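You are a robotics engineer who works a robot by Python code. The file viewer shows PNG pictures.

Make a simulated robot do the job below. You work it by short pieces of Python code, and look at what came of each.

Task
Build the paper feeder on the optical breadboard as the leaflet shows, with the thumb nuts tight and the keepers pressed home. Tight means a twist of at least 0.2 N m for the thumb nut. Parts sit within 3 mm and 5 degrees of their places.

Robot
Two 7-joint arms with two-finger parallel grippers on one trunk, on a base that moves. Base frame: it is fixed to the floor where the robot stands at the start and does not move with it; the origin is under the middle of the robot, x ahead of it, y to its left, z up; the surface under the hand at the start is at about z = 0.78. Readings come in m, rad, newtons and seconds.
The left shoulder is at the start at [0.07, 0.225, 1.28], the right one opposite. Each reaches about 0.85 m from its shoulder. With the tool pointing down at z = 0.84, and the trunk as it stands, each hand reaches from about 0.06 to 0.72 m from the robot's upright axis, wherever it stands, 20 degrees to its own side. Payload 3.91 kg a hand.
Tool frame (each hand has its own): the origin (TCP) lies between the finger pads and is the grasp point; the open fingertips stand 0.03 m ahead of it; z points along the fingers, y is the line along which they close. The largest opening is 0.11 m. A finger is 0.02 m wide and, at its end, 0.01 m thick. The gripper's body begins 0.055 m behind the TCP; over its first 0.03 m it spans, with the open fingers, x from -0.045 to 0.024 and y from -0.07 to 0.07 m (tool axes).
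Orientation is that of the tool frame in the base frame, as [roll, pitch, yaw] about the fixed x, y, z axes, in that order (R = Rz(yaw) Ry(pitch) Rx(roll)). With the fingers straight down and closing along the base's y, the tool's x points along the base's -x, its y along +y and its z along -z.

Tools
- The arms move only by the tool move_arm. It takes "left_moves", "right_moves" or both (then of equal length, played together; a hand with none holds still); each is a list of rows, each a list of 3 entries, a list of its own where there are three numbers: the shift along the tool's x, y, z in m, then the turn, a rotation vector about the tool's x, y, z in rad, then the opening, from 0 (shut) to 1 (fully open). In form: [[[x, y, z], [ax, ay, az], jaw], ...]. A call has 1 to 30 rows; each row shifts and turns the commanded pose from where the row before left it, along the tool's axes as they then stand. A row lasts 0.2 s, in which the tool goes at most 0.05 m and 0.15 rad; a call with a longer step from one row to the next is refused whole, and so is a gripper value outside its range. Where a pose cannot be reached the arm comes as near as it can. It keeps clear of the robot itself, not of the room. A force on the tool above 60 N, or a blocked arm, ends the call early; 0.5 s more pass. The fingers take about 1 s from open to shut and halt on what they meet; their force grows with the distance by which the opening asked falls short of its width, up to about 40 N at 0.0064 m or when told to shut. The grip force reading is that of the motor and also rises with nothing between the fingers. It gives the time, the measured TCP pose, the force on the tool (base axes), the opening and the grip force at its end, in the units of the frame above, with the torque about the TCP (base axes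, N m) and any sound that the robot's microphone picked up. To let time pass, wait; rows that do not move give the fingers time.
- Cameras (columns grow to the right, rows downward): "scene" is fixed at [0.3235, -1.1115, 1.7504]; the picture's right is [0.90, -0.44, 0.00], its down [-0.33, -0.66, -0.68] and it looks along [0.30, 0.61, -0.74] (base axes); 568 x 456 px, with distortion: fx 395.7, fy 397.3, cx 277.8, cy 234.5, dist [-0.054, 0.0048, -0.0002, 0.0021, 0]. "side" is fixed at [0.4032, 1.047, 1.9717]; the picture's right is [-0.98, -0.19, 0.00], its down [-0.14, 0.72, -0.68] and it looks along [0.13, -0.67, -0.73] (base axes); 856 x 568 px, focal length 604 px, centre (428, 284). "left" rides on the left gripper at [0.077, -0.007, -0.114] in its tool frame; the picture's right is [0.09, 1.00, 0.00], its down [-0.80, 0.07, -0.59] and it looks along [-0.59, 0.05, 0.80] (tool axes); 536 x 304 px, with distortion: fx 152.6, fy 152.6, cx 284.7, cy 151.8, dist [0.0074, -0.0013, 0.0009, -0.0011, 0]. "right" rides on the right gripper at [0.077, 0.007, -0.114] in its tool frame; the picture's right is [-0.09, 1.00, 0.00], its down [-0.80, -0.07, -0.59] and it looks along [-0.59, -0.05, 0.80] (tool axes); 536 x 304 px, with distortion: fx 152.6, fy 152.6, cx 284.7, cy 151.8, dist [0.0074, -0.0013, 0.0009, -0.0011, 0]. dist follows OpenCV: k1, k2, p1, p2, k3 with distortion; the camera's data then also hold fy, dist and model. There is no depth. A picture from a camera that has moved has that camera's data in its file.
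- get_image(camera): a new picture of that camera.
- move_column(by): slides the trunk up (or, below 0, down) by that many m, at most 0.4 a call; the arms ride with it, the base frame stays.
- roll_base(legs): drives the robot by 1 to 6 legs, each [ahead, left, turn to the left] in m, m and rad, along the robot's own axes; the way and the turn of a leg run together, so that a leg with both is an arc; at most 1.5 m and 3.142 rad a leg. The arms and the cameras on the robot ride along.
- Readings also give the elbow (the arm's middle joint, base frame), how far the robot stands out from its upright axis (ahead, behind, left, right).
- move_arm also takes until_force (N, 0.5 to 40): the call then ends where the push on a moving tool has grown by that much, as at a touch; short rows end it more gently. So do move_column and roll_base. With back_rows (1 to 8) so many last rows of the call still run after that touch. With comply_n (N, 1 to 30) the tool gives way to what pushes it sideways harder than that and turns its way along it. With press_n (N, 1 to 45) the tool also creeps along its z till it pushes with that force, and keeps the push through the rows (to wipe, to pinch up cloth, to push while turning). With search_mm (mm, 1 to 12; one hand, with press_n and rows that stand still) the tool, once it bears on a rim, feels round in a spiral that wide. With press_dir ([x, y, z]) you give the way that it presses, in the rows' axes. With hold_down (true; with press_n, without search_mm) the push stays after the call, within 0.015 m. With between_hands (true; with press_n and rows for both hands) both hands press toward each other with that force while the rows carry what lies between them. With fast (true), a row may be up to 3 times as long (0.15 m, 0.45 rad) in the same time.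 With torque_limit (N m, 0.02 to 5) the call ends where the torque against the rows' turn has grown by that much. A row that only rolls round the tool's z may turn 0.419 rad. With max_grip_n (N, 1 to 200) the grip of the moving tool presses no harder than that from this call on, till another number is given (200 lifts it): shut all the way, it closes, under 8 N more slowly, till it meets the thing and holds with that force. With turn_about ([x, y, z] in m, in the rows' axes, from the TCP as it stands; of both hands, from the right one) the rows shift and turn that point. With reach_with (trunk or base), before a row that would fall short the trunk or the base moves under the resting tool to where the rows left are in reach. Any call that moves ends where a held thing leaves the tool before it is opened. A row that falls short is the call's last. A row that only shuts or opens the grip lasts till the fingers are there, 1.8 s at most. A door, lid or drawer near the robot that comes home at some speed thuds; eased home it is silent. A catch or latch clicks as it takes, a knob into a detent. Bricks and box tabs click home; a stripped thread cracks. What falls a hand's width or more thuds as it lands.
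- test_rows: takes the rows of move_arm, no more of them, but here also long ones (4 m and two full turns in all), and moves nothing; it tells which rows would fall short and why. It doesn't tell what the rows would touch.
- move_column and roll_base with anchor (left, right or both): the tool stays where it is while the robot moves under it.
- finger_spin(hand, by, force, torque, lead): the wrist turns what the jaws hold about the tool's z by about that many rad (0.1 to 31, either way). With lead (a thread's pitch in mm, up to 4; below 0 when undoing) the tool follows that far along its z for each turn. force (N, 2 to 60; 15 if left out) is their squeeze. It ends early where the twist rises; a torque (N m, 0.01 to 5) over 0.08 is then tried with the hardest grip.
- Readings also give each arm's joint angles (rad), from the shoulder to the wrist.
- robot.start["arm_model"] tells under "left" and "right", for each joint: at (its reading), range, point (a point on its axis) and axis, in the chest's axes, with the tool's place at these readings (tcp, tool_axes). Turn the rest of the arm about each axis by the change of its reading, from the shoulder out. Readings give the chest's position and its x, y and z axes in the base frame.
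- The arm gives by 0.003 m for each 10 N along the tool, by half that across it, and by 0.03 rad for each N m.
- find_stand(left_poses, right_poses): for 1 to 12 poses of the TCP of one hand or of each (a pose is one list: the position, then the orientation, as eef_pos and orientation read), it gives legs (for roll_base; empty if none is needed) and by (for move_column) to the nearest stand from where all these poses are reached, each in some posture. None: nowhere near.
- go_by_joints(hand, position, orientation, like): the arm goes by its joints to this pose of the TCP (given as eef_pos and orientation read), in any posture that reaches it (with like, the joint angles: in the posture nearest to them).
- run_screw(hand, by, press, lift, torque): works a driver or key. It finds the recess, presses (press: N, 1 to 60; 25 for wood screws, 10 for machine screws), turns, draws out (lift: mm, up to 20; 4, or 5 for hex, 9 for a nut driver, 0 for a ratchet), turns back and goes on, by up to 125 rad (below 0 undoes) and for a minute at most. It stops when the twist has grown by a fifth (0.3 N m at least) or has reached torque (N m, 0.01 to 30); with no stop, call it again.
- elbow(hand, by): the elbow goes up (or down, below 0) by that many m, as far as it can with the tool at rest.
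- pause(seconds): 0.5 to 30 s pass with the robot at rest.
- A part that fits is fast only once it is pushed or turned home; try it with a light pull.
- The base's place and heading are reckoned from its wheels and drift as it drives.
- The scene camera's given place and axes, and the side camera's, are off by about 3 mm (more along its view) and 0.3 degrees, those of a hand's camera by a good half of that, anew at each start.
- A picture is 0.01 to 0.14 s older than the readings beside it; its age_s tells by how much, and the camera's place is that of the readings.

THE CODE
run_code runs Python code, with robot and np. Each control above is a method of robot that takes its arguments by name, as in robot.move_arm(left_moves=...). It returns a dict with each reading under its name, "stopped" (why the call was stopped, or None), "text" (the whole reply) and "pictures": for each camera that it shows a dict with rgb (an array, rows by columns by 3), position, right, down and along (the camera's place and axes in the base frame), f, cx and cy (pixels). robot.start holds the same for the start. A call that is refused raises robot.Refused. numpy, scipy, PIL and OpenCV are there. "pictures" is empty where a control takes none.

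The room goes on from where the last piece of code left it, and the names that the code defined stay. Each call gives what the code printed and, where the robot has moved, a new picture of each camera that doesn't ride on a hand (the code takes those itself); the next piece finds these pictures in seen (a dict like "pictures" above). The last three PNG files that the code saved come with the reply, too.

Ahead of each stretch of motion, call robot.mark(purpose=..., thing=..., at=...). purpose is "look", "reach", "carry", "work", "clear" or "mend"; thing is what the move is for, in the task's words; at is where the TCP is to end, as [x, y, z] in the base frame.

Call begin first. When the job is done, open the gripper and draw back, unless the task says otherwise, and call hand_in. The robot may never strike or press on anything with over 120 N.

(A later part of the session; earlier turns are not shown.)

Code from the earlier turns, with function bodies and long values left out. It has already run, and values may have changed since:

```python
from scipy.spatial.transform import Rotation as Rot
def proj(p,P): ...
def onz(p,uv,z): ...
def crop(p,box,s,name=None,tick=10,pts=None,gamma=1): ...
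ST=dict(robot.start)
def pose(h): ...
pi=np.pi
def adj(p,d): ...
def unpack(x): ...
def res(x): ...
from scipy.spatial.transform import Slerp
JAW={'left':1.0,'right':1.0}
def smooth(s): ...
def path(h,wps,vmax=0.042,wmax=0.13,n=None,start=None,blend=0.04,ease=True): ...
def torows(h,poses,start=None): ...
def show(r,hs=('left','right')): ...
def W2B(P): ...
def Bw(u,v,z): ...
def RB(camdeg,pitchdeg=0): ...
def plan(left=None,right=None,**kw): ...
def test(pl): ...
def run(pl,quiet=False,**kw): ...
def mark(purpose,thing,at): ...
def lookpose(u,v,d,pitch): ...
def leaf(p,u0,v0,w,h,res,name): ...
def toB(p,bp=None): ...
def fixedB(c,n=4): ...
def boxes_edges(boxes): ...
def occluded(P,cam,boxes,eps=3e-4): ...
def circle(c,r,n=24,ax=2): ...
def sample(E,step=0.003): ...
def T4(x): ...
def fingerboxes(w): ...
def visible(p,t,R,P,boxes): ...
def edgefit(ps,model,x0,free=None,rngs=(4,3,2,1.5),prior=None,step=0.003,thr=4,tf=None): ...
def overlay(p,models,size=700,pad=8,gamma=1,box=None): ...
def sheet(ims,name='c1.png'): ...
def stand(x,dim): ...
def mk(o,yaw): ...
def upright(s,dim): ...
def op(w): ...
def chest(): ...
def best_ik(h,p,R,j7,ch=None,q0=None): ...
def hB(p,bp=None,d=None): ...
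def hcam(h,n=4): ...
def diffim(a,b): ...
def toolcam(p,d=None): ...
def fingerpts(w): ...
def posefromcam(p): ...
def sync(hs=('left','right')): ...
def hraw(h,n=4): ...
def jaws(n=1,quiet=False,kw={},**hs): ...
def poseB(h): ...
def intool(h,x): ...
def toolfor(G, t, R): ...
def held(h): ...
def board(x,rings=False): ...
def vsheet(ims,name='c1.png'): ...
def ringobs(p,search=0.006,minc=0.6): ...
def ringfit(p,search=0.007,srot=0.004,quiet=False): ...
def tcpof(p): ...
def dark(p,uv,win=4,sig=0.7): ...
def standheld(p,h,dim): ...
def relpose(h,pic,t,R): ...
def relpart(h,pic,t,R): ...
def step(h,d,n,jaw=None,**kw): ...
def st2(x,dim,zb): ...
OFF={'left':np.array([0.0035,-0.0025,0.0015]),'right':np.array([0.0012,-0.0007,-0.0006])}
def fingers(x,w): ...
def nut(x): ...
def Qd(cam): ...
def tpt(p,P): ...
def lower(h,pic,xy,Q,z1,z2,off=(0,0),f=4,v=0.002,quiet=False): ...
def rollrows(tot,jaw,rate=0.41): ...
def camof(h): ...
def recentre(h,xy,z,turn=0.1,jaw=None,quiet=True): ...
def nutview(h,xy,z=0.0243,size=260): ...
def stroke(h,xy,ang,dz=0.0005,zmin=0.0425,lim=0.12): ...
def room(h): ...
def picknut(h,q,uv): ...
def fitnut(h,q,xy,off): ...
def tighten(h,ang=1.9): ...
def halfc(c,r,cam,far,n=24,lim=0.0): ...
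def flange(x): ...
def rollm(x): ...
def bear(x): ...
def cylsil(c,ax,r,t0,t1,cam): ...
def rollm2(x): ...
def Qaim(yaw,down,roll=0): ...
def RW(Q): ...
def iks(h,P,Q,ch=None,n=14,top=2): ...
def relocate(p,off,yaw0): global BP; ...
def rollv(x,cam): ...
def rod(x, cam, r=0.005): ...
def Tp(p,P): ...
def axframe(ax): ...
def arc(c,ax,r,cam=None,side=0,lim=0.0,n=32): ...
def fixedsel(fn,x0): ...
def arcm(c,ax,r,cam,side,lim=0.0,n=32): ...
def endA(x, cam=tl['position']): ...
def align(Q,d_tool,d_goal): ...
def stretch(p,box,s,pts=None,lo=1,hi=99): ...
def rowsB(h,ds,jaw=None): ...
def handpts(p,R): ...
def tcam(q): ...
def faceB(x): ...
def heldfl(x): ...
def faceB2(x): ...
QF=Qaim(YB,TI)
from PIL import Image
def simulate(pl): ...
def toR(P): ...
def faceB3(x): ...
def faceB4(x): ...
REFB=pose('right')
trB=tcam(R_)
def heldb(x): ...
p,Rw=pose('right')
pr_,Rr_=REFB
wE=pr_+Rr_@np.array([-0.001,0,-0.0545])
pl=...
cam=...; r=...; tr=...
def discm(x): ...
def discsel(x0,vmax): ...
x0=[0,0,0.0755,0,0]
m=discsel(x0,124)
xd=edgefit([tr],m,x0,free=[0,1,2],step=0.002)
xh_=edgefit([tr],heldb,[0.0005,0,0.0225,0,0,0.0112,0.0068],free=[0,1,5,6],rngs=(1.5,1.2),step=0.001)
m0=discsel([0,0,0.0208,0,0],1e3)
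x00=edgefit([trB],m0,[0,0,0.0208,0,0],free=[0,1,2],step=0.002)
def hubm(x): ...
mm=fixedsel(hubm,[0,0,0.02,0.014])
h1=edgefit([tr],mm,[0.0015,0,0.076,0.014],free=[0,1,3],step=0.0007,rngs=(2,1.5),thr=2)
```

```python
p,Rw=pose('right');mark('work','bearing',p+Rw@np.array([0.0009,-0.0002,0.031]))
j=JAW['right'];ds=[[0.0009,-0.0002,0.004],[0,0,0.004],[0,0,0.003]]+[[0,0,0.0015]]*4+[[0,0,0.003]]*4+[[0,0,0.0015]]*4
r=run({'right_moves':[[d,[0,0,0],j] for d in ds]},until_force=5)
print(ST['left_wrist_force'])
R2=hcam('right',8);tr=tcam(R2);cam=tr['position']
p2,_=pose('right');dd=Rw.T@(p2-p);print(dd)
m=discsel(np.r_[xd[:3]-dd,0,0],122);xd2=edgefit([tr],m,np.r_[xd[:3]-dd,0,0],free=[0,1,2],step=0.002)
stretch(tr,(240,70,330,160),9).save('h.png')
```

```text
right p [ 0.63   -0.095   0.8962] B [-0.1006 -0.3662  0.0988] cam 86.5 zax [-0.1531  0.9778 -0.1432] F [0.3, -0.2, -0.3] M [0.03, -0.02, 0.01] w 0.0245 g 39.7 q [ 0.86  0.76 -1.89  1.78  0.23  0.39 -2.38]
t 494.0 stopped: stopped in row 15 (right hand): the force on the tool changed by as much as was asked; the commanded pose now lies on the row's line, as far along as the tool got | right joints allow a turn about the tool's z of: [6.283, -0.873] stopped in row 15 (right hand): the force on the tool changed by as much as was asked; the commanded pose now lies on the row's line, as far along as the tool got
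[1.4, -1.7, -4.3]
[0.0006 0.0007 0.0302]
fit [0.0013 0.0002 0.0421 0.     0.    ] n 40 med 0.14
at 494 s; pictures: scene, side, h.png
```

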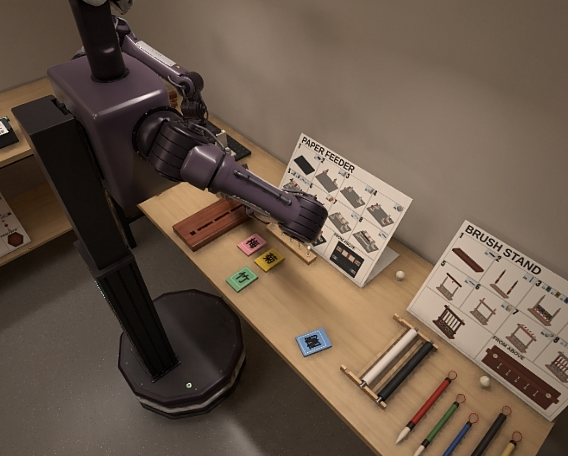

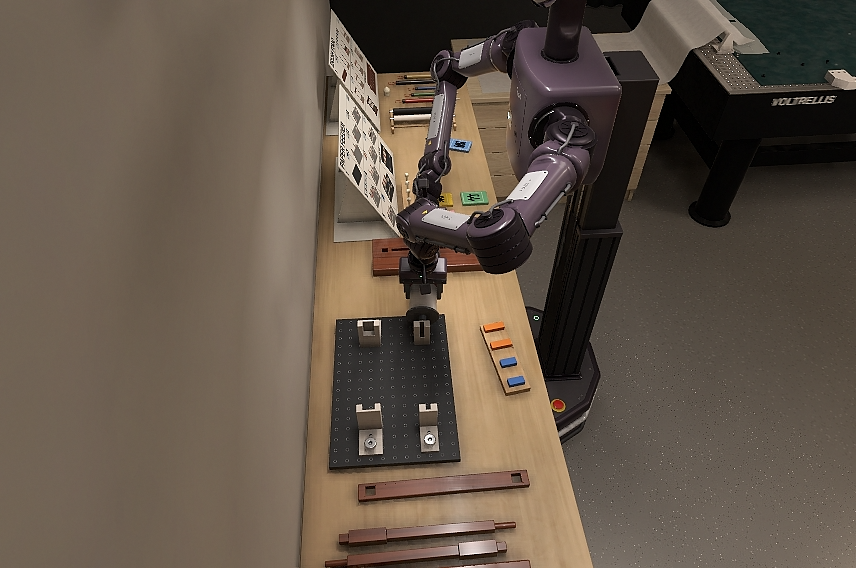

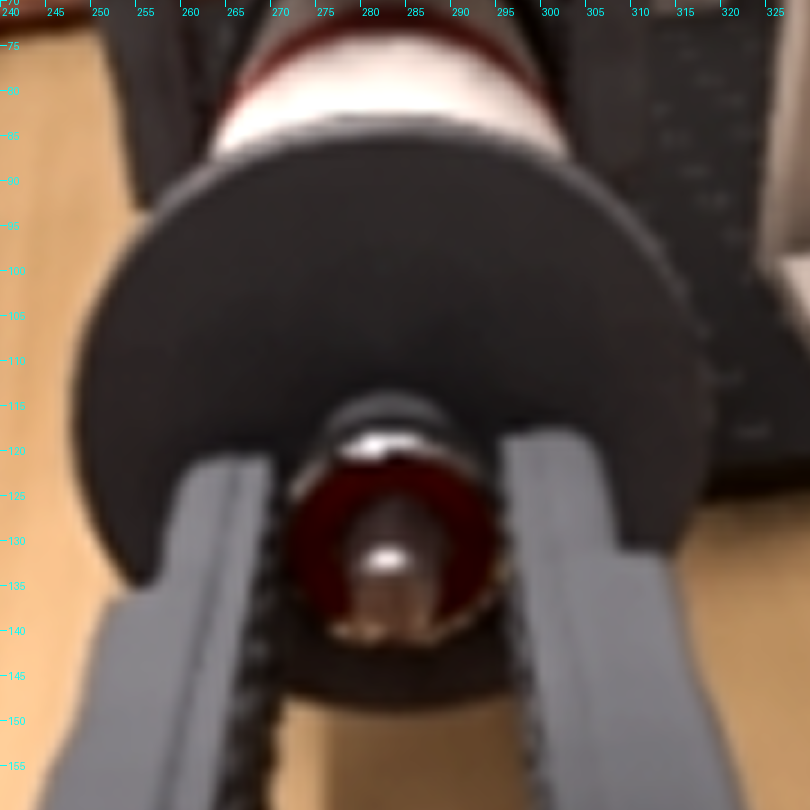

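```python
REFA=pose('right')
def timed(h,wps,ts,smooth=1):
    """wps (posB,QB,jaw) reached at row numbers ts; rounded by a short moving average"""
    p0,Q0=poseB(h);P=[p0];Q=[Q0];J=[JAW[h]]
    for w in wps:
        P.append(P[-1] if w[0] is None else np.array(w[0],float));Q.append(Q[-1] if w[1] is None else w[1]);J.append(J[-1] if w[2] is None else w[2])
    T=np.r_[0,ts];P=np.array(P);sl=Slerp(T,Rot.from_matrix(np.array(Q)));N=int(T[-1]);out=[]
    for t in range(1,N+1):
        d=min(smooth,t,N-t);tt=np.linspace(t-d,t+d,9)
        p=np.array([np.interp(tt,T,P[:,k]).mean() for k in range(3)])
        out.append((Bw(*p),RW(sl(tt).mean().as_matrix()),float(np.interp(t,T,J))))
    return torows(h,out)
def rowmax(pl): 
    return {k:(round(max(np.linalg.norm(r[0]) for r in v),4),round(max(np.linalg.norm(r[1]) for r in v),3)) for k,v in pl.items()}
B1=np.array([-0.051,-0.314]);Qb1=Qd(55)
print(iks('right',[B1[0],B1[1],0.012],Qb1,top=1),iks('left',[-0.07,-0.08,0.16],Qd(0),top=1))
pL,QL=poseB('left');pR,QR=poseB('right')
JAW['right']=op(0.038)
pl={'left_moves':timed('left',[(pL,QL,None),(pL+[0,-0.002,0.012],QL,None),([-0.088,-0.212,0.15],Qd(80),None),([-0.075,-0.12,0.16],Qd(45),None),([-0.07,-0.08,0.16],Qd(-5),None)],[2,3,6,11,18],smooth=0.7),
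    'right_moves':timed('right',[(pR-QR[:,2]*0.04,QR,None),([-0.103,-0.415,0.11],Qaim(82,24),None),([-0.066,-0.345,0.085],Qaim(62,72),op(0.042)),([B1[0],B1[1],0.05],Qb1,None)],[3,6,14,18],smooth=0.7)}
JAW['right']=0
print(rowmax(pl));r=test(pl);S=simulate(pl)
def rollpts(p,Q,xb=-0.1453,xa=0.0887):
    return p+np.array([[xb,0,0.005],[xa,0,0.005]]+[[x,0.04*np.cos(a),0.005+0.04*np.sin(a)] for x in (-0.114,0.075) for a in np.arange(8)*pi/4])@Q.T
for (p1,Q1),(p2,Q2) in zip(S['left'],S['right']):
    A=np.r_[rollpts(p1,Q1),handpts(p1,Q1)];H=handpts(p2,Q2)
    print(p1,p2,'tilt',round(float(np.degrees(Q1[2,0])),1),'rollminz',round(rollpts(p1,Q1)[:,2].min(),3),'gap',round(np.linalg.norm(A[:,None]-H[None],axis=2).min(),3),'Rminz',round(H[:,2].min(),3))
```

```text
[(np.float64(0.2), np.float64(0.23), array([ 1.2 , -0.17, -1.83,  1.11, -1.23, -0.24, -1.25]))] [(np.float64(0.1), np.float64(0.1), array([ 1.67,  1.33, -1.89,  2.04, -1.37, -0.07, -0.88]))]
{'left_moves': (np.float64(0.0187), np.float64(0.125)), 'right_moves': (np.float64(0.0133), np.float64(0.113))}
18 rows
every row is in reach
[-0.088  -0.2099  0.0836] [-0.1003 -0.3654  0.0995] tilt -8.0 rollminz 0.029 gap 0.011 Rminz 0.063
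[-0.088  -0.2099  0.0836] [-0.1015 -0.3785  0.1014] tilt -8.0 rollminz 0.029 gap 0.005 Rminz 0.064
[-0.088  -0.2103  0.0859] [-0.1027 -0.3917  0.1033] tilt -8.0 rollminz 0.031 gap 0.008 Rminz 0.066
[-0.088  -0.2115  0.0968] [-0.1036 -0.4029  0.1051] tilt -7.5 rollminz 0.042 gap 0.021 Rminz 0.069
[-0.088  -0.2119  0.1137] [-0.1036 -0.4082  0.1068] tilt -5.3 rollminz 0.062 gap 0.032 Rminz 0.076
[-0.088  -0.212   0.1319] [-0.1033 -0.4116  0.1084] tilt -2.7 rollminz 0.083 gap 0.045 Rminz 0.083
[-0.0875 -0.2084  0.1469] [-0.1022 -0.4126  0.1091] tilt -0.5 rollminz 0.101 gap 0.06 Rminz 0.09
[-0.0854 -0.1936  0.152 ] [-0.0984 -0.4062  0.1069] tilt 0.0 rollminz 0.107 gap 0.073 Rminz 0.091
[-0.0828 -0.1752  0.154 ] [-0.0938 -0.3975  0.1037] tilt 0.0 rollminz 0.109 gap 0.08 Rminz 0.084
[-0.0802 -0.1568  0.156 ] [-0.0891 -0.3887  0.1006] tilt 0.0 rollminz 0.111 gap 0.096 Rminz 0.078
[-0.0776 -0.1384  0.158 ] [-0.0845 -0.38    0.0975] tilt -0.0 rollminz 0.113 gap 0.106 Rminz 0.073
[-0.0754 -0.1225  0.1596] [-0.0799 -0.3712  0.0944] tilt -0.0 rollminz 0.115 gap 0.12 Rminz 0.068
[-0.0743 -0.1143  0.16  ] [-0.0752 -0.3625  0.0912] tilt -0.0 rollminz 0.115 gap 0.126 Rminz 0.063
[-0.0736 -0.1086  0.16  ] [-0.0706 -0.3537  0.0881] tilt -0.0 rollminz 0.115 gap 0.125 Rminz 0.06
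[-0.0729 -0.1029  0.16  ] [-0.0662 -0.3452  0.0839] tilt -0.0 rollminz 0.115 gap 0.118 Rminz 0.055
[-0.0721 -0.0971  0.16  ] [-0.0623 -0.3372  0.0762] tilt -0.0 rollminz 0.115 gap 0.118 Rminz 0.047
[-0.0714 -0.0914  0.16  ] [-0.0585 -0.3295  0.0675] tilt -0.0 rollminz 0.115 gap 0.108 Rminz 0.038
[-0.0707 -0.0857  0.16  ] [-0.0548 -0.3217  0.0587] tilt -0.0 rollminz 0.115 gap 0.107 Rminz 0.029
[-0.07 -0.08  0.16] [-0.051 -0.314  0.05 ] tilt -0.0 rollminz 0.115 gap 0.101 Rminz 0.02
at 494 s; pictures: scene, side
```

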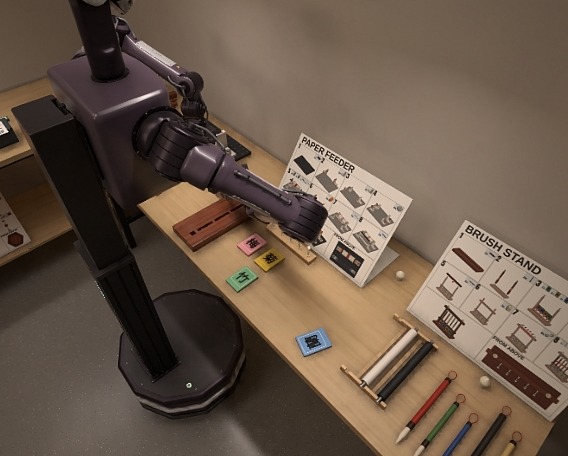

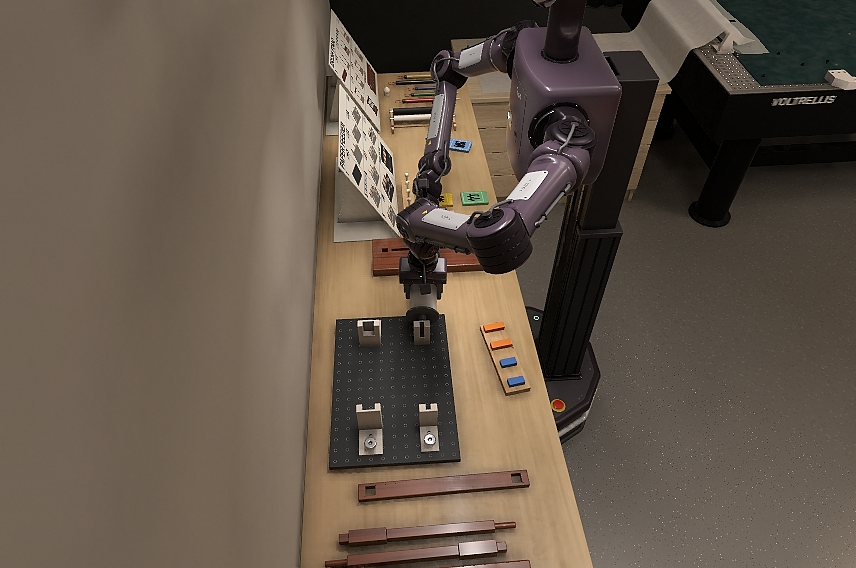

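```python
mark('clear','bearing',Bw(*(pR-QR[:,2]*0.04)));r=jaws(right=op(0.038),quiet=True);print(ST['right_grip_width'])
mark('reach','bearing',Bw(B1[0],B1[1],0.05));r=run(pl)
R_=hcam('right',6);L=hcam('left');c=proj(R_,np.r_[B1,-0.011]);print(c)
xb=edgefit([R_],bear,[B1[0],B1[1],-0.011,0.013,0.005],free=[0,1],rngs=(6,4,2,1.5),step=0.001)
im=np.vstack([np.asarray(L['rgb']),np.asarray(R_['rgb'])]).astype(np.uint8)
Image.fromarray(im).resize((1072,1216),Image.LANCZOS).save('d.png')
overlay(R_,[bear(xb)],pad=12).save('h.png')
D=fixedB('side');c=proj(D,poseB('left')[0]);crop(D,(c[0]-80,c[1]-50,c[0]+90,c[1]+50),6,'s.png',gamma=0.8)
```

```text
0.0378
left p [0.589  0.1894 0.957 ] B [-0.0705 -0.0805  0.1596] cam -4.8 zax [ 0.0014  0.0039 -1.    ] F [-0.8, -0.6, -3.7] M [0.02, -0.11, -0.01] w 0.0655 g 39.6 q [ 1.94  1.31 -2.2   2.07 -1.29 -0.05 -0.93]
right p [ 0.6643 -0.034   0.8459] B [-0.0523 -0.3155  0.0485] cam 54.9 zax [-0.0052  0.002  -1.    ] F [-0.4, -0.5, 0.0] M [0.0, -0.01, -0.01] w 0.0426 g 0.1 q [ 1.28 -0.12 -1.8   1.25 -1.29 -0.21 -1.15]
t 499.8 stopped: None | left joints allow a turn about the tool's z of: [2.094, -3.84] right joints allow a turn about the tool's z of: [4.189, -2.269]
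[285.2381 115.9922]
fit [-0.052  -0.3132 -0.011   0.013   0.005 ] n 94 med 0.37
at 500 s; pictures: scene, side, d.png, h.png, s.png
```

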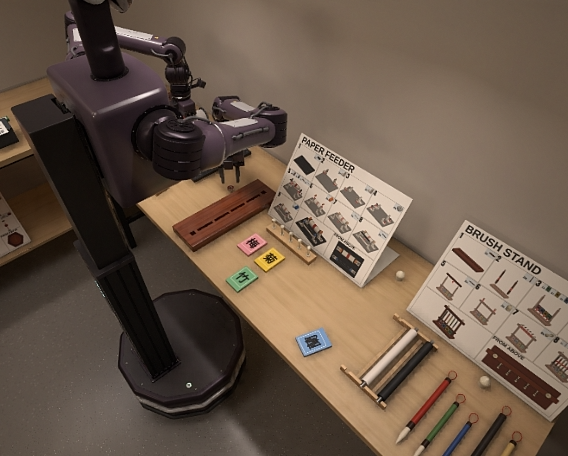

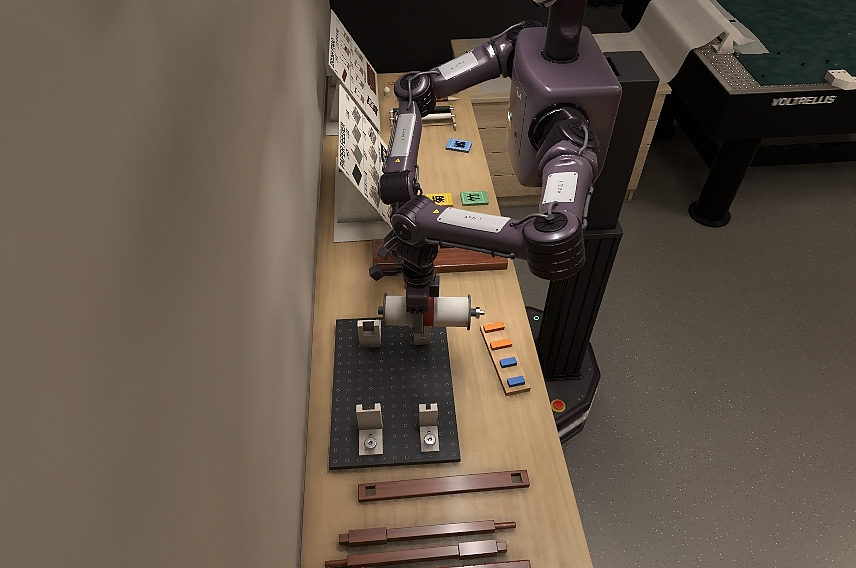

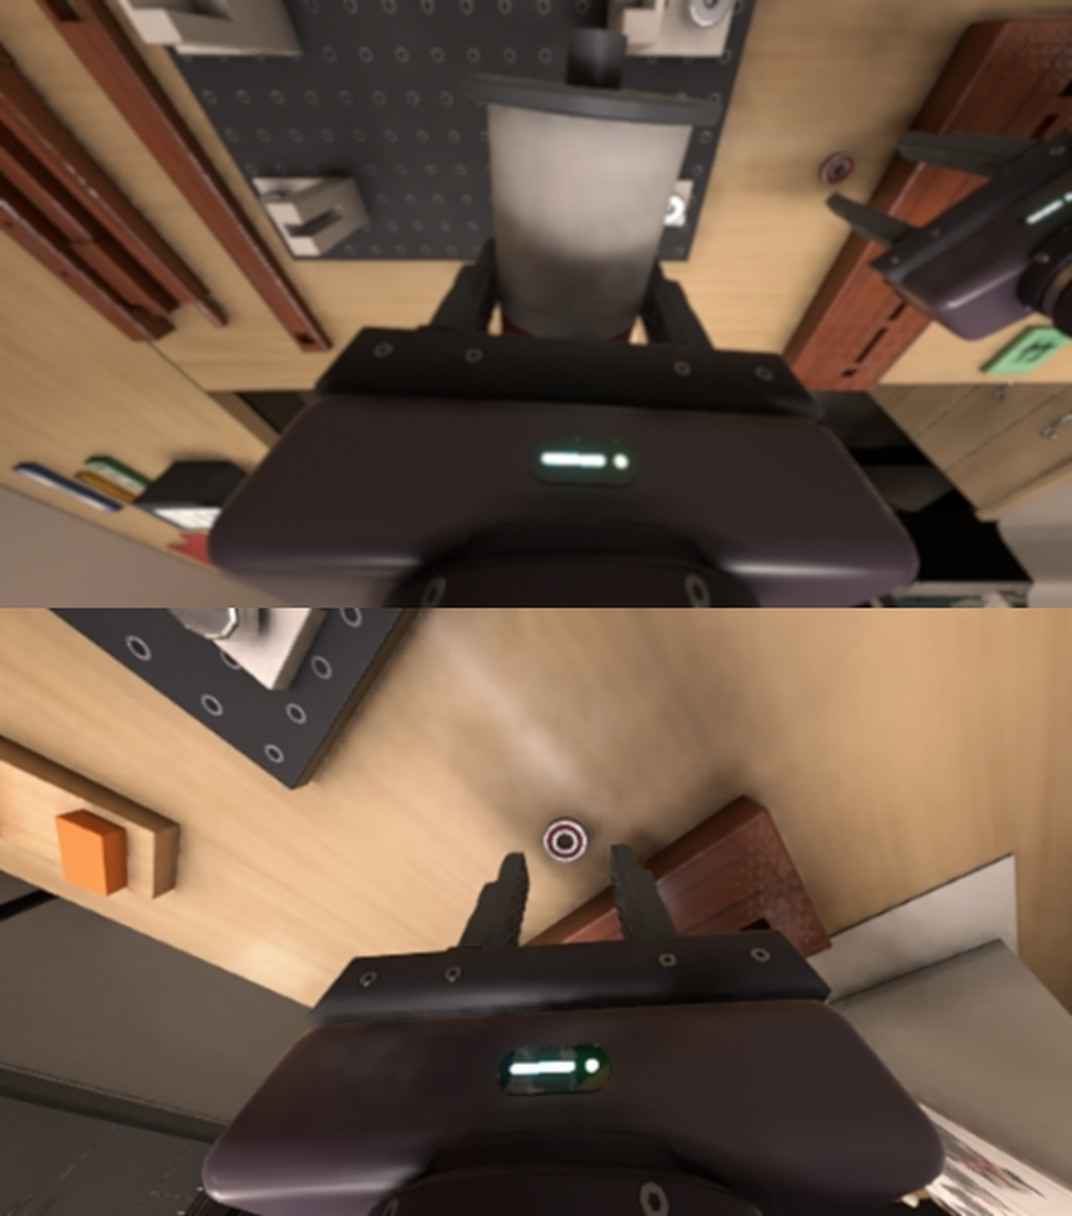

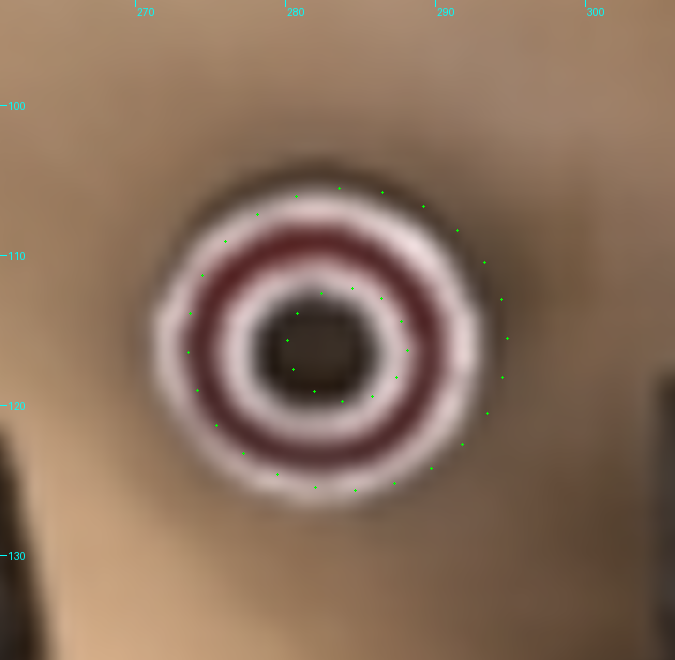

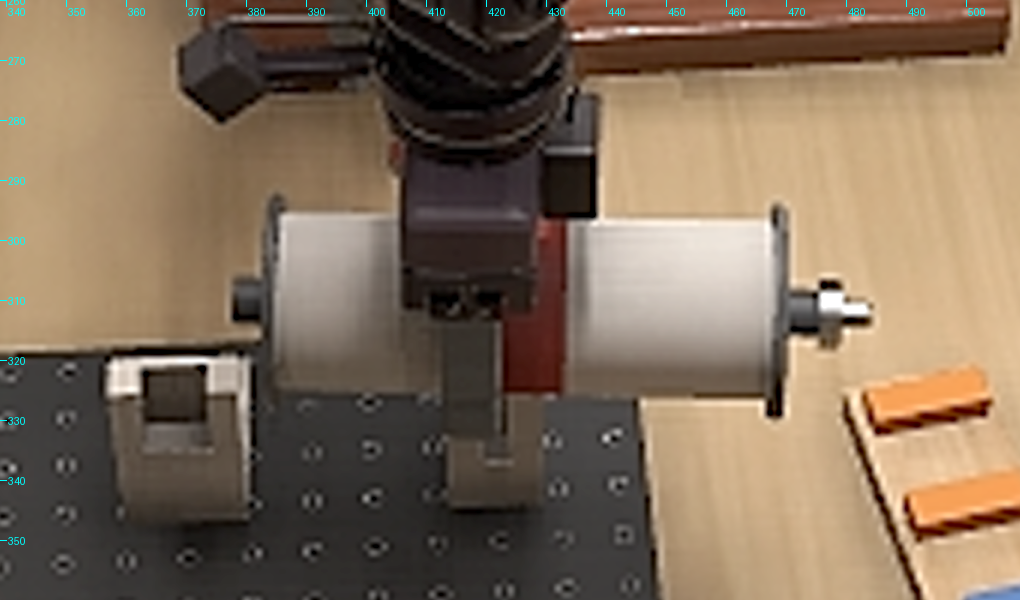

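```python
b0=onz(R_,np.array([282.1,116.3]),-0.011);xb=edgefit([R_],bear,np.r_[b0,0.013,0.005],free=[0,1],rngs=(1.2,1),step=0.001);print(b0)
Lr=ringfit(L);DL=fixedB('side');Rhov=R_
a1=relpose('right',R_,np.r_[xb[:2],0.021],Qb1)
mark('reach','bearing',a1[0]-[0,0,0.009])
r=run(plan(right=[(a1[0],a1[1],op(0.038))],vmax=0.02),quiet=True)
R2=hcam('right',6);t2,Q2=tcpof(R2)
x2=edgefit([R2],bear,xb,free=[0,1],rngs=(1.2,1),step=0.001);print(t2,Q2.T@(x2[:3]-t2))
overlay(R2,[bear(x2)],pad=20).save('h.png')
```

```text
fit [-0.0544 -0.3121 -0.011   0.013   0.005 ] n 96 med 0.13
[-0.0542 -0.3118 -0.011 ]
left rings 43 res 0.1 tcp shift mm [ 4.  -1.7  0.3] rot [-0.0011  0.0022 -0.0042]
fit [-0.0541 -0.3119 -0.011   0.013   0.005 ] n 83 med 0.12
[-0.0539 -0.3122  0.0198] [ 0.0002 -0.0004  0.0308]
at 501 s; pictures: scene, side, h.png
```

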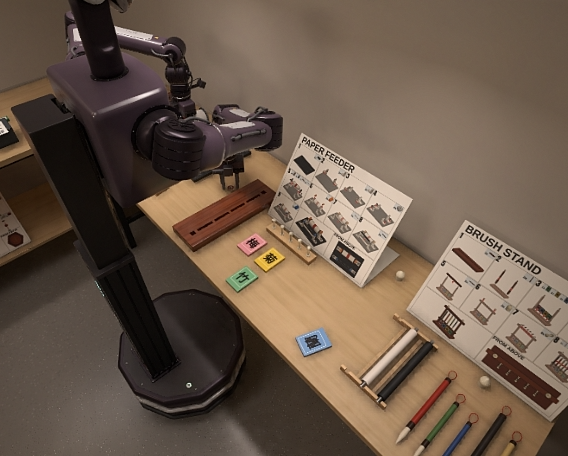

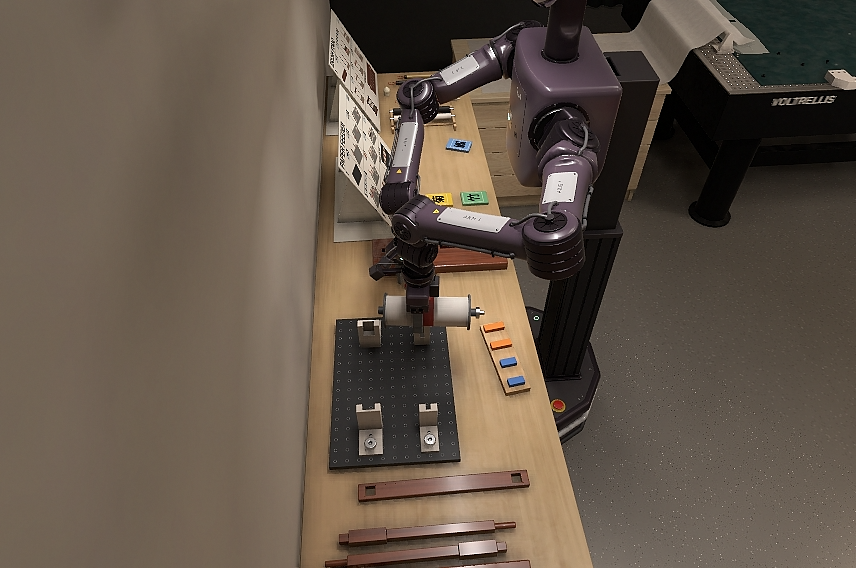

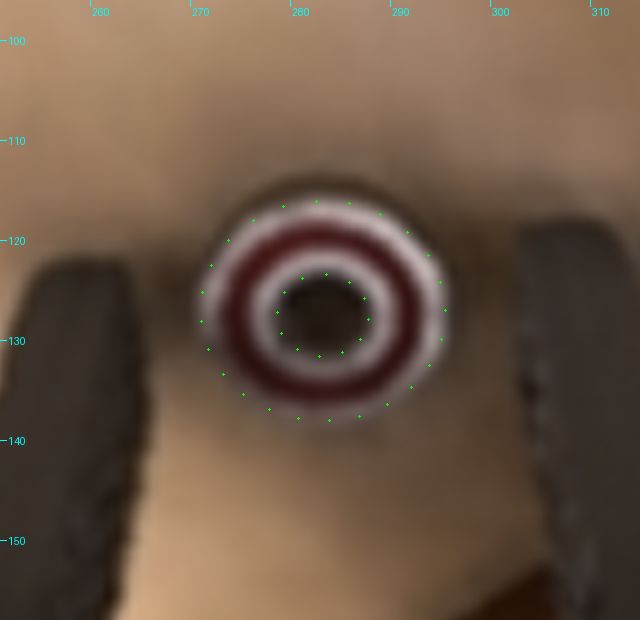

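```python
j=JAW['right']
rows=[[[0.0003,-0.0003,0.004],[0,0,0],j]]+[[[0,0,0.0015],[0,0,0],j]]*5+[[[0,0,-0.0006],[0,0,0],j]]
r=run({'right_moves':rows},until_force=2.5,back_rows=1)
r=jaws(right=0.0)
R2=hcam('right',8);tr=tcam(R2);cam=tr['position']
xh_=edgefit([tr],heldb,[0.0003,0,0.0225,0,0,0.0106,0.0076],free=[0,1,5,6],rngs=(1.2,1),step=0.001)
overlay(tr,[heldb(xh_)],pad=14).save('h.png')
# roll ends in the left tool frame from the side camera
tLr,QLr=tcpof(Lr)
for nm,px in dict(hubA=377.6,discAout=383,rollA=385.6,rollB=467,hubB=475.5,bearB=479.3,tip=484.3).items():
    xs=np.linspace(-0.16,0.1,521);uv=proj(DL,tLr+np.c_[xs,np.full(521,0.0004),np.full(521,0.005)]@QLr.T);k=np.argmin(abs(uv[:,0]-px));print(nm,round(xs[k],4),uv[k])
```

```text
right p [ 0.6629 -0.0319  0.8113] B [-0.0532 -0.3131  0.0139] cam 54.9 zax [ 0.0024 -0.0009 -1.    ] F [0.4, -0.4, 0.0] M [-0.02, 0.0, 0.01] w 0.0386 g 0.0 q [ 1.23 -0.16 -1.86  1.16 -1.22 -0.22 -1.2 ]
t 502.8 stopped: None | right joints allow a turn about the tool's z of: [4.538, -2.094] a touch in row 6; it went on from row 7
right p [ 0.6632 -0.0321  0.8114] B [-0.0529 -0.3134  0.014 ] cam 54.9 zax [ 0.001  -0.0047 -1.    ] F [1.3, 0.1, 0.0] M [-0.01, 0.03, 0.0] w 0.0242 g 39.7 q [ 1.23 -0.16 -1.86  1.15 -1.22 -0.22 -1.2 ]
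t 503.6 stopped: None | right joints allow a turn about the tool's z of: [4.538, -2.094]
fit [0.0004 0.     0.0225 0.     0.     0.0108 0.0076] n 72 med 0.12
hubA 0.088 [377.5326 309.8449]
discAout 0.076 [382.9252 309.932 ]
rollA 0.07 [385.622  309.9756]
rollB -0.1105 [466.9185 311.2893]
hubB -0.1295 [475.4949 311.4279]
bearB -0.138 [479.3328 311.4899]
tip -0.149 [484.3007 311.5702]
at 504 s; pictures: scene, side, h.png
```

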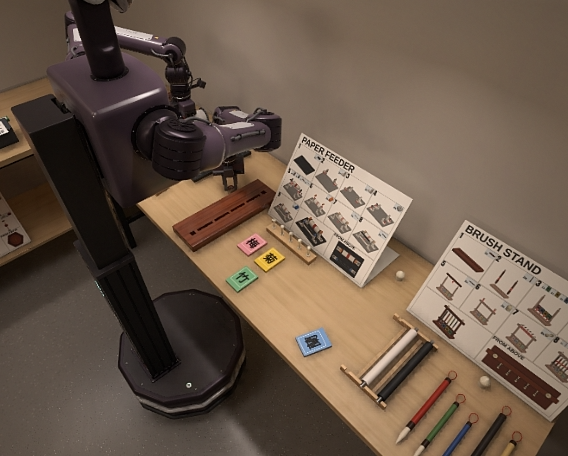

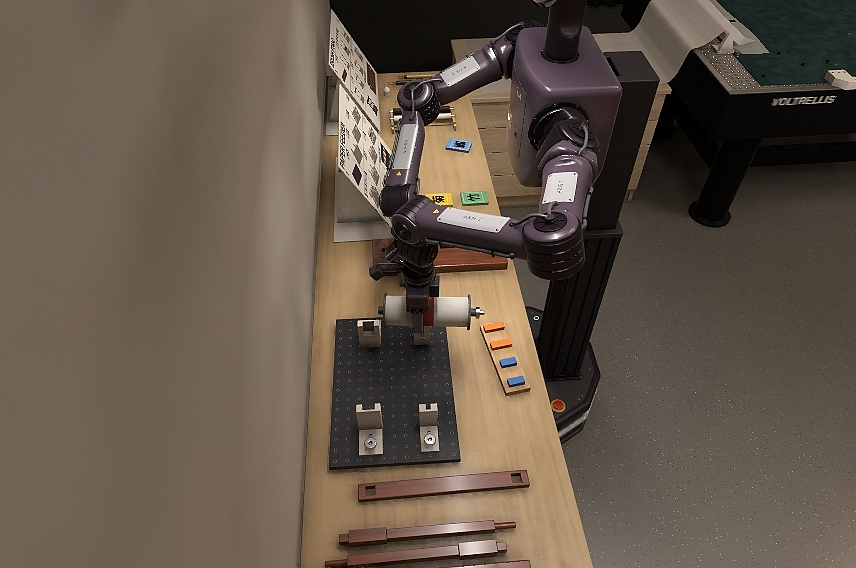

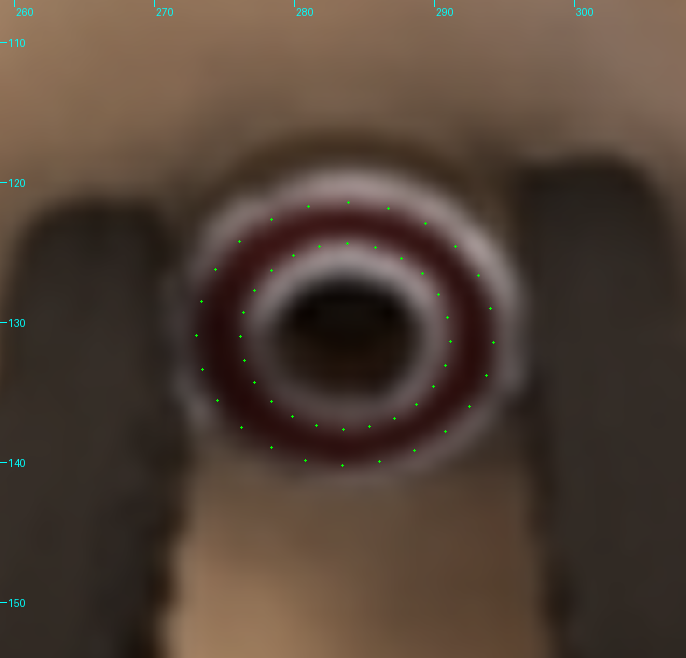

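```python
QB2=Qaim(-95,82);TB=np.array([-0.1485,0.0004,0.005])
tipgoal=np.array([-0.075,-0.1233-0.009,0.068])
LH4=tipgoal-QB2@TB-np.array([0.003,-0.0015,0.0005]);print(LH4)
hubA=tipgoal+QB2[:,0]*(0.1485+0.0887);RH4=hubA-QF[:,2]*0.046-OFF['right'];print(hubA,RH4)
pL,QL=poseB('left');pR,QR=poseB('right')
pl={'left_moves':timed('left',[([-0.072,-0.10,0.16],Qd(-35),None),([-0.085,-0.20,0.155],Qd(-85),None),([LH4[0],LH4[1]-0.003,0.145],Qd(-95),None),(LH4+[0,-0.002,0.02],Qaim(-95,84),None),(LH4,QB2,None)],[5,12,16,19,21],smooth=0.8),
    'right_moves':timed('right',[(pR+[0,0,0.035],QR,None),([-0.075,-0.38,0.10],Qaim(66,62),None),(RH4-QF[:,2]*0.045+[0,0,0.005],Qaim(83,13),None),(RH4-QF[:,2]*0.03,QF,None),(RH4,QF,None)],[2,7,15,18,21],smooth=0.8)}
print(rowmax(pl));r=test(pl);S=simulate(pl)
for (p1,Q1),(p2,Q2) in zip(S['left'],S['right']):
    A=np.r_[rollpts(p1,Q1,xb=-0.1485),handpts(p1,Q1)];H=handpts(p2,Q2)
    print(p1,p2,'tilt',round(float(np.degrees(Q1[2,0])),1),'tipB',A[0],'rollminz',round(rollpts(p1,Q1)[:,2].min(),3),'gap',round(np.linalg.norm(A[:,None]-H[None],axis=2).min(),3),'Rminz',round(H[:,2].min(),3))
```

```text
[-0.0904 -0.2766  0.0931]
[-0.0955 -0.3663  0.101 ] [-0.1006 -0.411   0.108 ]
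{'left_moves': (np.float64(0.0201), np.float64(0.125)), 'right_moves': (np.float64(0.0175), np.float64(0.113))}
21 rows
every row is in reach
[-0.0704 -0.0809  0.1593] [-0.0537 -0.3127  0.0131] tilt 0.1 tipB [-0.2183 -0.0684  0.154 ] rollminz 0.114 gap 0.098 Rminz -0.017
[-0.0707 -0.0847  0.1594] [-0.0537 -0.3127  0.0306] tilt 0.1 tipB [-0.2165 -0.0567  0.1542] rollminz 0.114 gap 0.094 Rminz 0.0
[-0.071  -0.0885  0.1596] [-0.0547 -0.3157  0.0465] tilt 0.1 tipB [-0.2131 -0.0454  0.1544] rollminz 0.114 gap 0.087 Rminz 0.017
[-0.0714 -0.0924  0.1597] [-0.058  -0.3261  0.0585] tilt 0.0 tipB [-0.2081 -0.0345  0.1546] rollminz 0.115 gap 0.096 Rminz 0.028
[-0.0717 -0.0962  0.1599] [-0.0622 -0.3396  0.0689] tilt 0.0 tipB [-0.2016 -0.0243  0.1548] rollminz 0.115 gap 0.114 Rminz 0.039
[-0.0723 -0.1023  0.1598] [-0.0665 -0.3531  0.0792] tilt 0.0 tipB [-0.1936 -0.0166  0.1548] rollminz 0.115 gap 0.132 Rminz 0.05
[-0.0739 -0.1143  0.1593] [-0.0707 -0.3665  0.0896] tilt 0.0 tipB [-0.184  -0.0146  0.1543] rollminz 0.114 gap 0.144 Rminz 0.061
[-0.0757 -0.1286  0.1586] [-0.0749 -0.3791  0.0982] tilt 0.0 tipB [-0.1726 -0.016   0.1536] rollminz 0.114 gap 0.152 Rminz 0.071
[-0.0776 -0.1429  0.1579] [-0.0787 -0.3894  0.1024] tilt 0.0 tipB [-0.1597 -0.0191  0.1529] rollminz 0.113 gap 0.153 Rminz 0.077
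[-0.0794 -0.1571  0.1571] [-0.0824 -0.3988  0.1048] tilt 0.0 tipB [-0.1455 -0.0242  0.1521] rollminz 0.112 gap 0.145 Rminz 0.08
[-0.0813 -0.1714  0.1564] [-0.0861 -0.4083  0.1072] tilt -0.0 tipB [-0.1303 -0.0313  0.1514] rollminz 0.111 gap 0.135 Rminz 0.084
[-0.0831 -0.1857  0.1557] [-0.0898 -0.4177  0.1096] tilt -0.0 tipB [-0.1144 -0.0405  0.1507] rollminz 0.111 gap 0.128 Rminz 0.089
[-0.0849 -0.2012  0.1546] [-0.0935 -0.4271  0.112 ] tilt -0.0 tipB [-0.1005 -0.0536  0.1496] rollminz 0.11 gap 0.121 Rminz 0.094
[-0.0863 -0.2199  0.1525] [-0.0971 -0.4365  0.1145] tilt -0.0 tipB [-0.0928 -0.0715  0.1475] rollminz 0.108 gap 0.112 Rminz 0.095
[-0.0877 -0.2398  0.15  ] [-0.1008 -0.4459  0.1169] tilt -0.0 tipB [-0.0877 -0.0913  0.145 ] rollminz 0.105 gap 0.098 Rminz 0.091
[-0.089  -0.2597  0.1475] [-0.1036 -0.4522  0.1182] tilt -0.0 tipB [-0.0825 -0.1114  0.1425] rollminz 0.103 gap 0.082 Rminz 0.088
[-0.0901 -0.2751  0.1432] [-0.1041 -0.4504  0.1169] tilt 0.4 tipB [-0.0786 -0.1271  0.137 ] rollminz 0.097 gap 0.064 Rminz 0.084
[-0.0904 -0.2793  0.1344] [-0.1037 -0.4455  0.1146] tilt 2.0 tipB [-0.0774 -0.1316  0.1242] rollminz 0.085 gap 0.054 Rminz 0.079
[-0.0904 -0.279   0.1237] [-0.1031 -0.4395  0.1124] tilt 4.0 tipB [-0.0775 -0.1317  0.1084] rollminz 0.071 gap 0.046 Rminz 0.076
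[-0.0904 -0.2785  0.1133] [-0.1024 -0.4307  0.1108] tilt 5.8 tipB [-0.0775 -0.1318  0.0933] rollminz 0.057 gap 0.036 Rminz 0.074
[-0.0904 -0.2776  0.1031] [-0.1015 -0.4208  0.1094] tilt 7.0 tipB [-0.0776 -0.1314  0.0801] rollminz 0.045 gap 0.026 Rminz 0.072
[-0.0904 -0.2766  0.0931] [-0.1006 -0.411   0.108 ] tilt 8.0 tipB [-0.0776 -0.1308  0.0675] rollminz 0.033 gap 0.017 Rminz 0.071
at 504 s; pictures: scene, side
```

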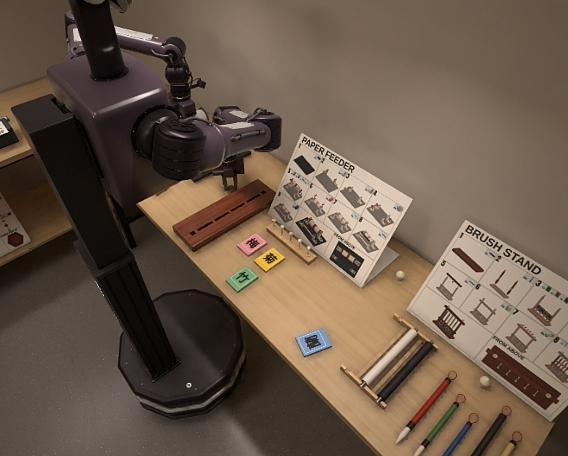

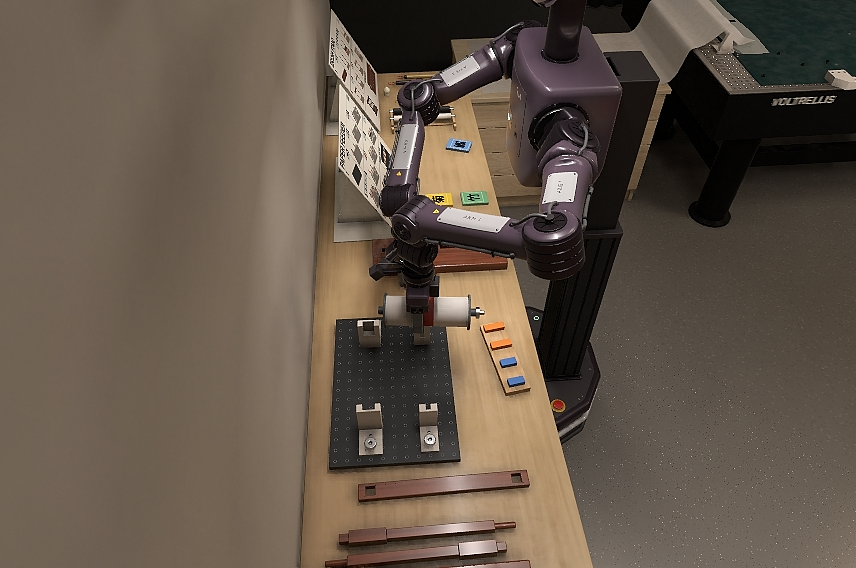

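```python
mark('carry','bearing',Bw(*RH4));r=run(pl)
L=hcam('left');R_=hcam('right')
im=np.vstack([np.asarray(L['rgb']),np.asarray(R_['rgb'])]).astype(np.uint8)
Image.fromarray(im).resize((1072,1216),Image.LANCZOS).save('h.png')
D=fixedB('side');c=proj(D,np.array([-0.08,-0.15,0.06]))
tL,QL=poseB('left');tip=tL+[0.003,-0.0015,0.0005]+QL@TB;print(tip)
crop(D,(c[0]-40,c[1]-35,c[0]+40,c[1]+35),10,'d.png',gamma=0.8,pts=proj(D,np.array([tip,[-0.075,-0.1233,0.072]])))
```

```text
left p [ 0.6181 -0.0047  0.8899] B [-0.0899 -0.2758  0.0925] cam -95.3 zax [ 0.0192 -0.1322 -0.991 ] F [-0.2, 0.5, -4.2] M [-0.1, -0.03, 0.0] w 0.0655 g 40.0 q [ 1.66  0.77 -2.17  2.09 -0.93 -0.15 -2.02]
right p [ 0.6413 -0.1388  0.9069] B [-0.1004 -0.4115  0.1095] cam 85.6 zax [-0.1592  0.9772 -0.1403] F [-0.1, -0.4, 0.2] M [-0.01, -0.02, -0.04] w 0.0242 g 40.0 q [ 0.91  0.88 -1.95  1.82  0.26  0.48 -2.37]
t 508.9 stopped: None | left joints allow a turn about the tool's z of: [1.047, -5.061] right joints allow a turn about the tool's z of: [6.109, -0.873]
[-0.0747 -0.1297  0.0676]
at 509 s; pictures: scene, side, h.png, d.png
```

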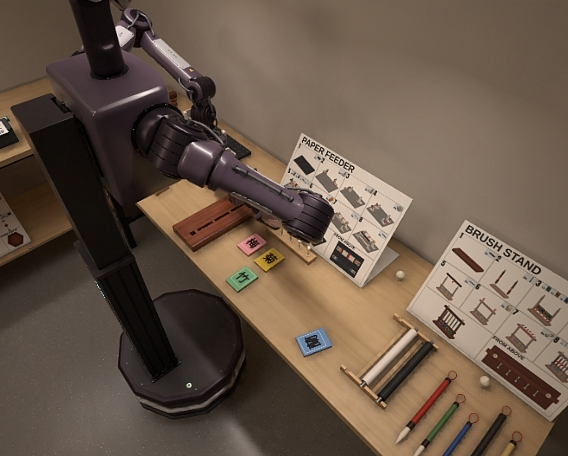

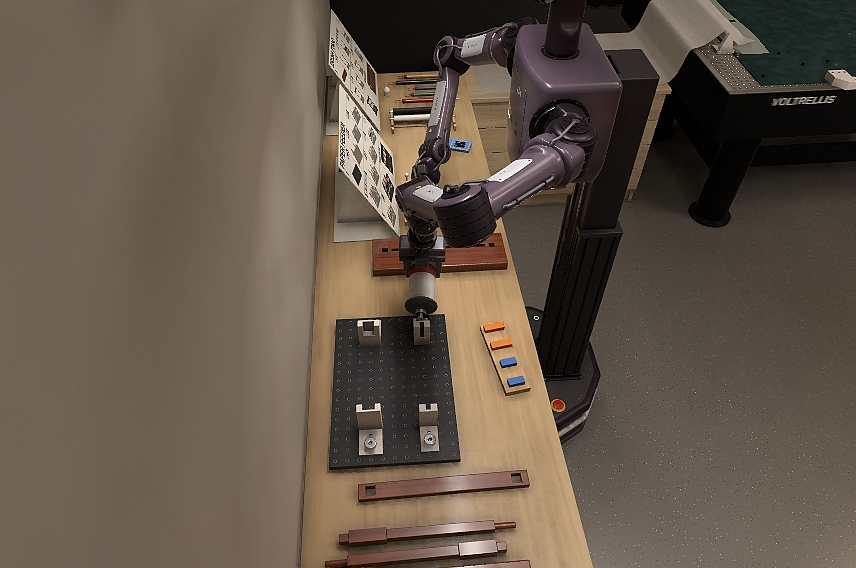

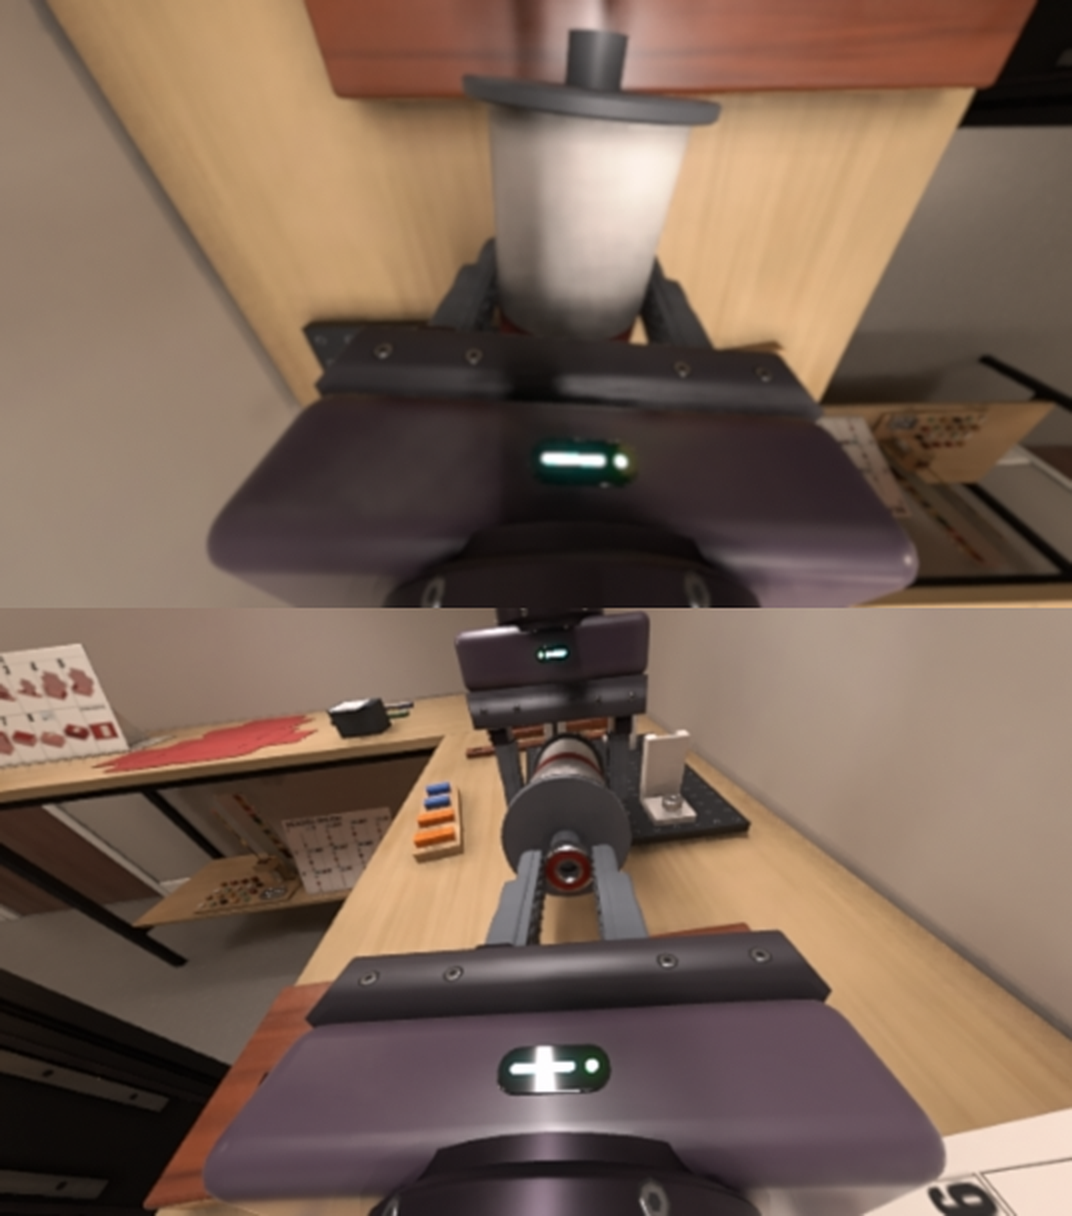

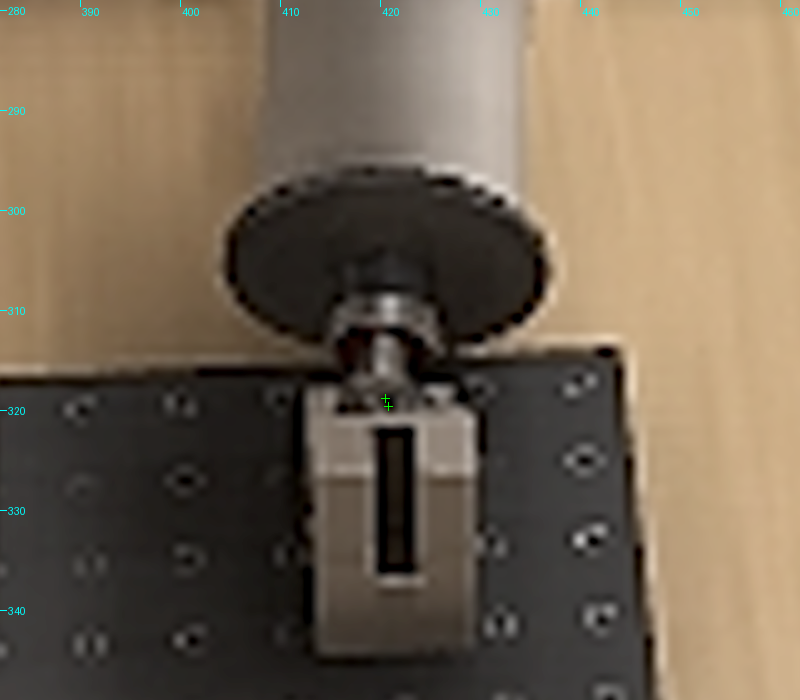

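```python
p,Rw=pose('left');mark('work','shaft',p-Rw[:,0]*0.019)
rows=[[[-d,0,0],[0,0,0],JAW['left']] for d in [0.004]*3+[0.002,0.002,0.002,0.0015,0.0015,0.0015,0.0015]]
r=run({'left_moves':rows},until_force=3)
print(Rw.T@(pose('left')[0]-p))
L=hcam('left',6);R_=hcam('right',8);tl=tcam(L);tr=tcam(R_);cam=tr['position']
xs=[0.0887,0.0967,0.0987,0.1007];print(proj(tl,np.array([[x,0.0004,0.005] for x in xs])))
stretch(L,(260,0,340,60),10).save('h.png')
stretch(tr,(245,65,325,150),9).save('d.png')
D=fixedB('side');c=proj(D,np.array([-0.08,-0.15,0.06]));crop(D,(c[0]-40,c[1]-35,c[0]+40,c[1]+35),10,'s.png',gamma=0.8)
```

```text
left p [0.6152 0.0156 0.8866] B [-0.0878 -0.2554  0.0892] cam -95.2 zax [ 0.0178 -0.1345 -0.9908] F [0.3, -0.4, -3.7] M [-0.06, 0.0, -0.01] w 0.0655 g 40.7 q [ 1.65  0.85 -2.16  2.09 -0.95 -0.14 -2.09]
t 511.4 stopped: stopped in row 10 (left hand): the force on the tool changed by as much as was asked; the commanded pose now lies on the row's line, as far along as the tool got | left joints allow a turn about the tool's z of: [1.047, -5.236] stopped in row 10 (left hand): the force on the tool changed by as much as was asked; the commanded pose now lies on the row's line, as far along as the tool got
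[-0.0191 -0.0011  0.0003]
[[299.0424  15.5328]
 [301.1087  -3.7295]
 [301.6616  -8.8907]
 [302.2301 -14.2019]]
at 511 s; pictures: scene, side, h.png, d.png, s.png
```

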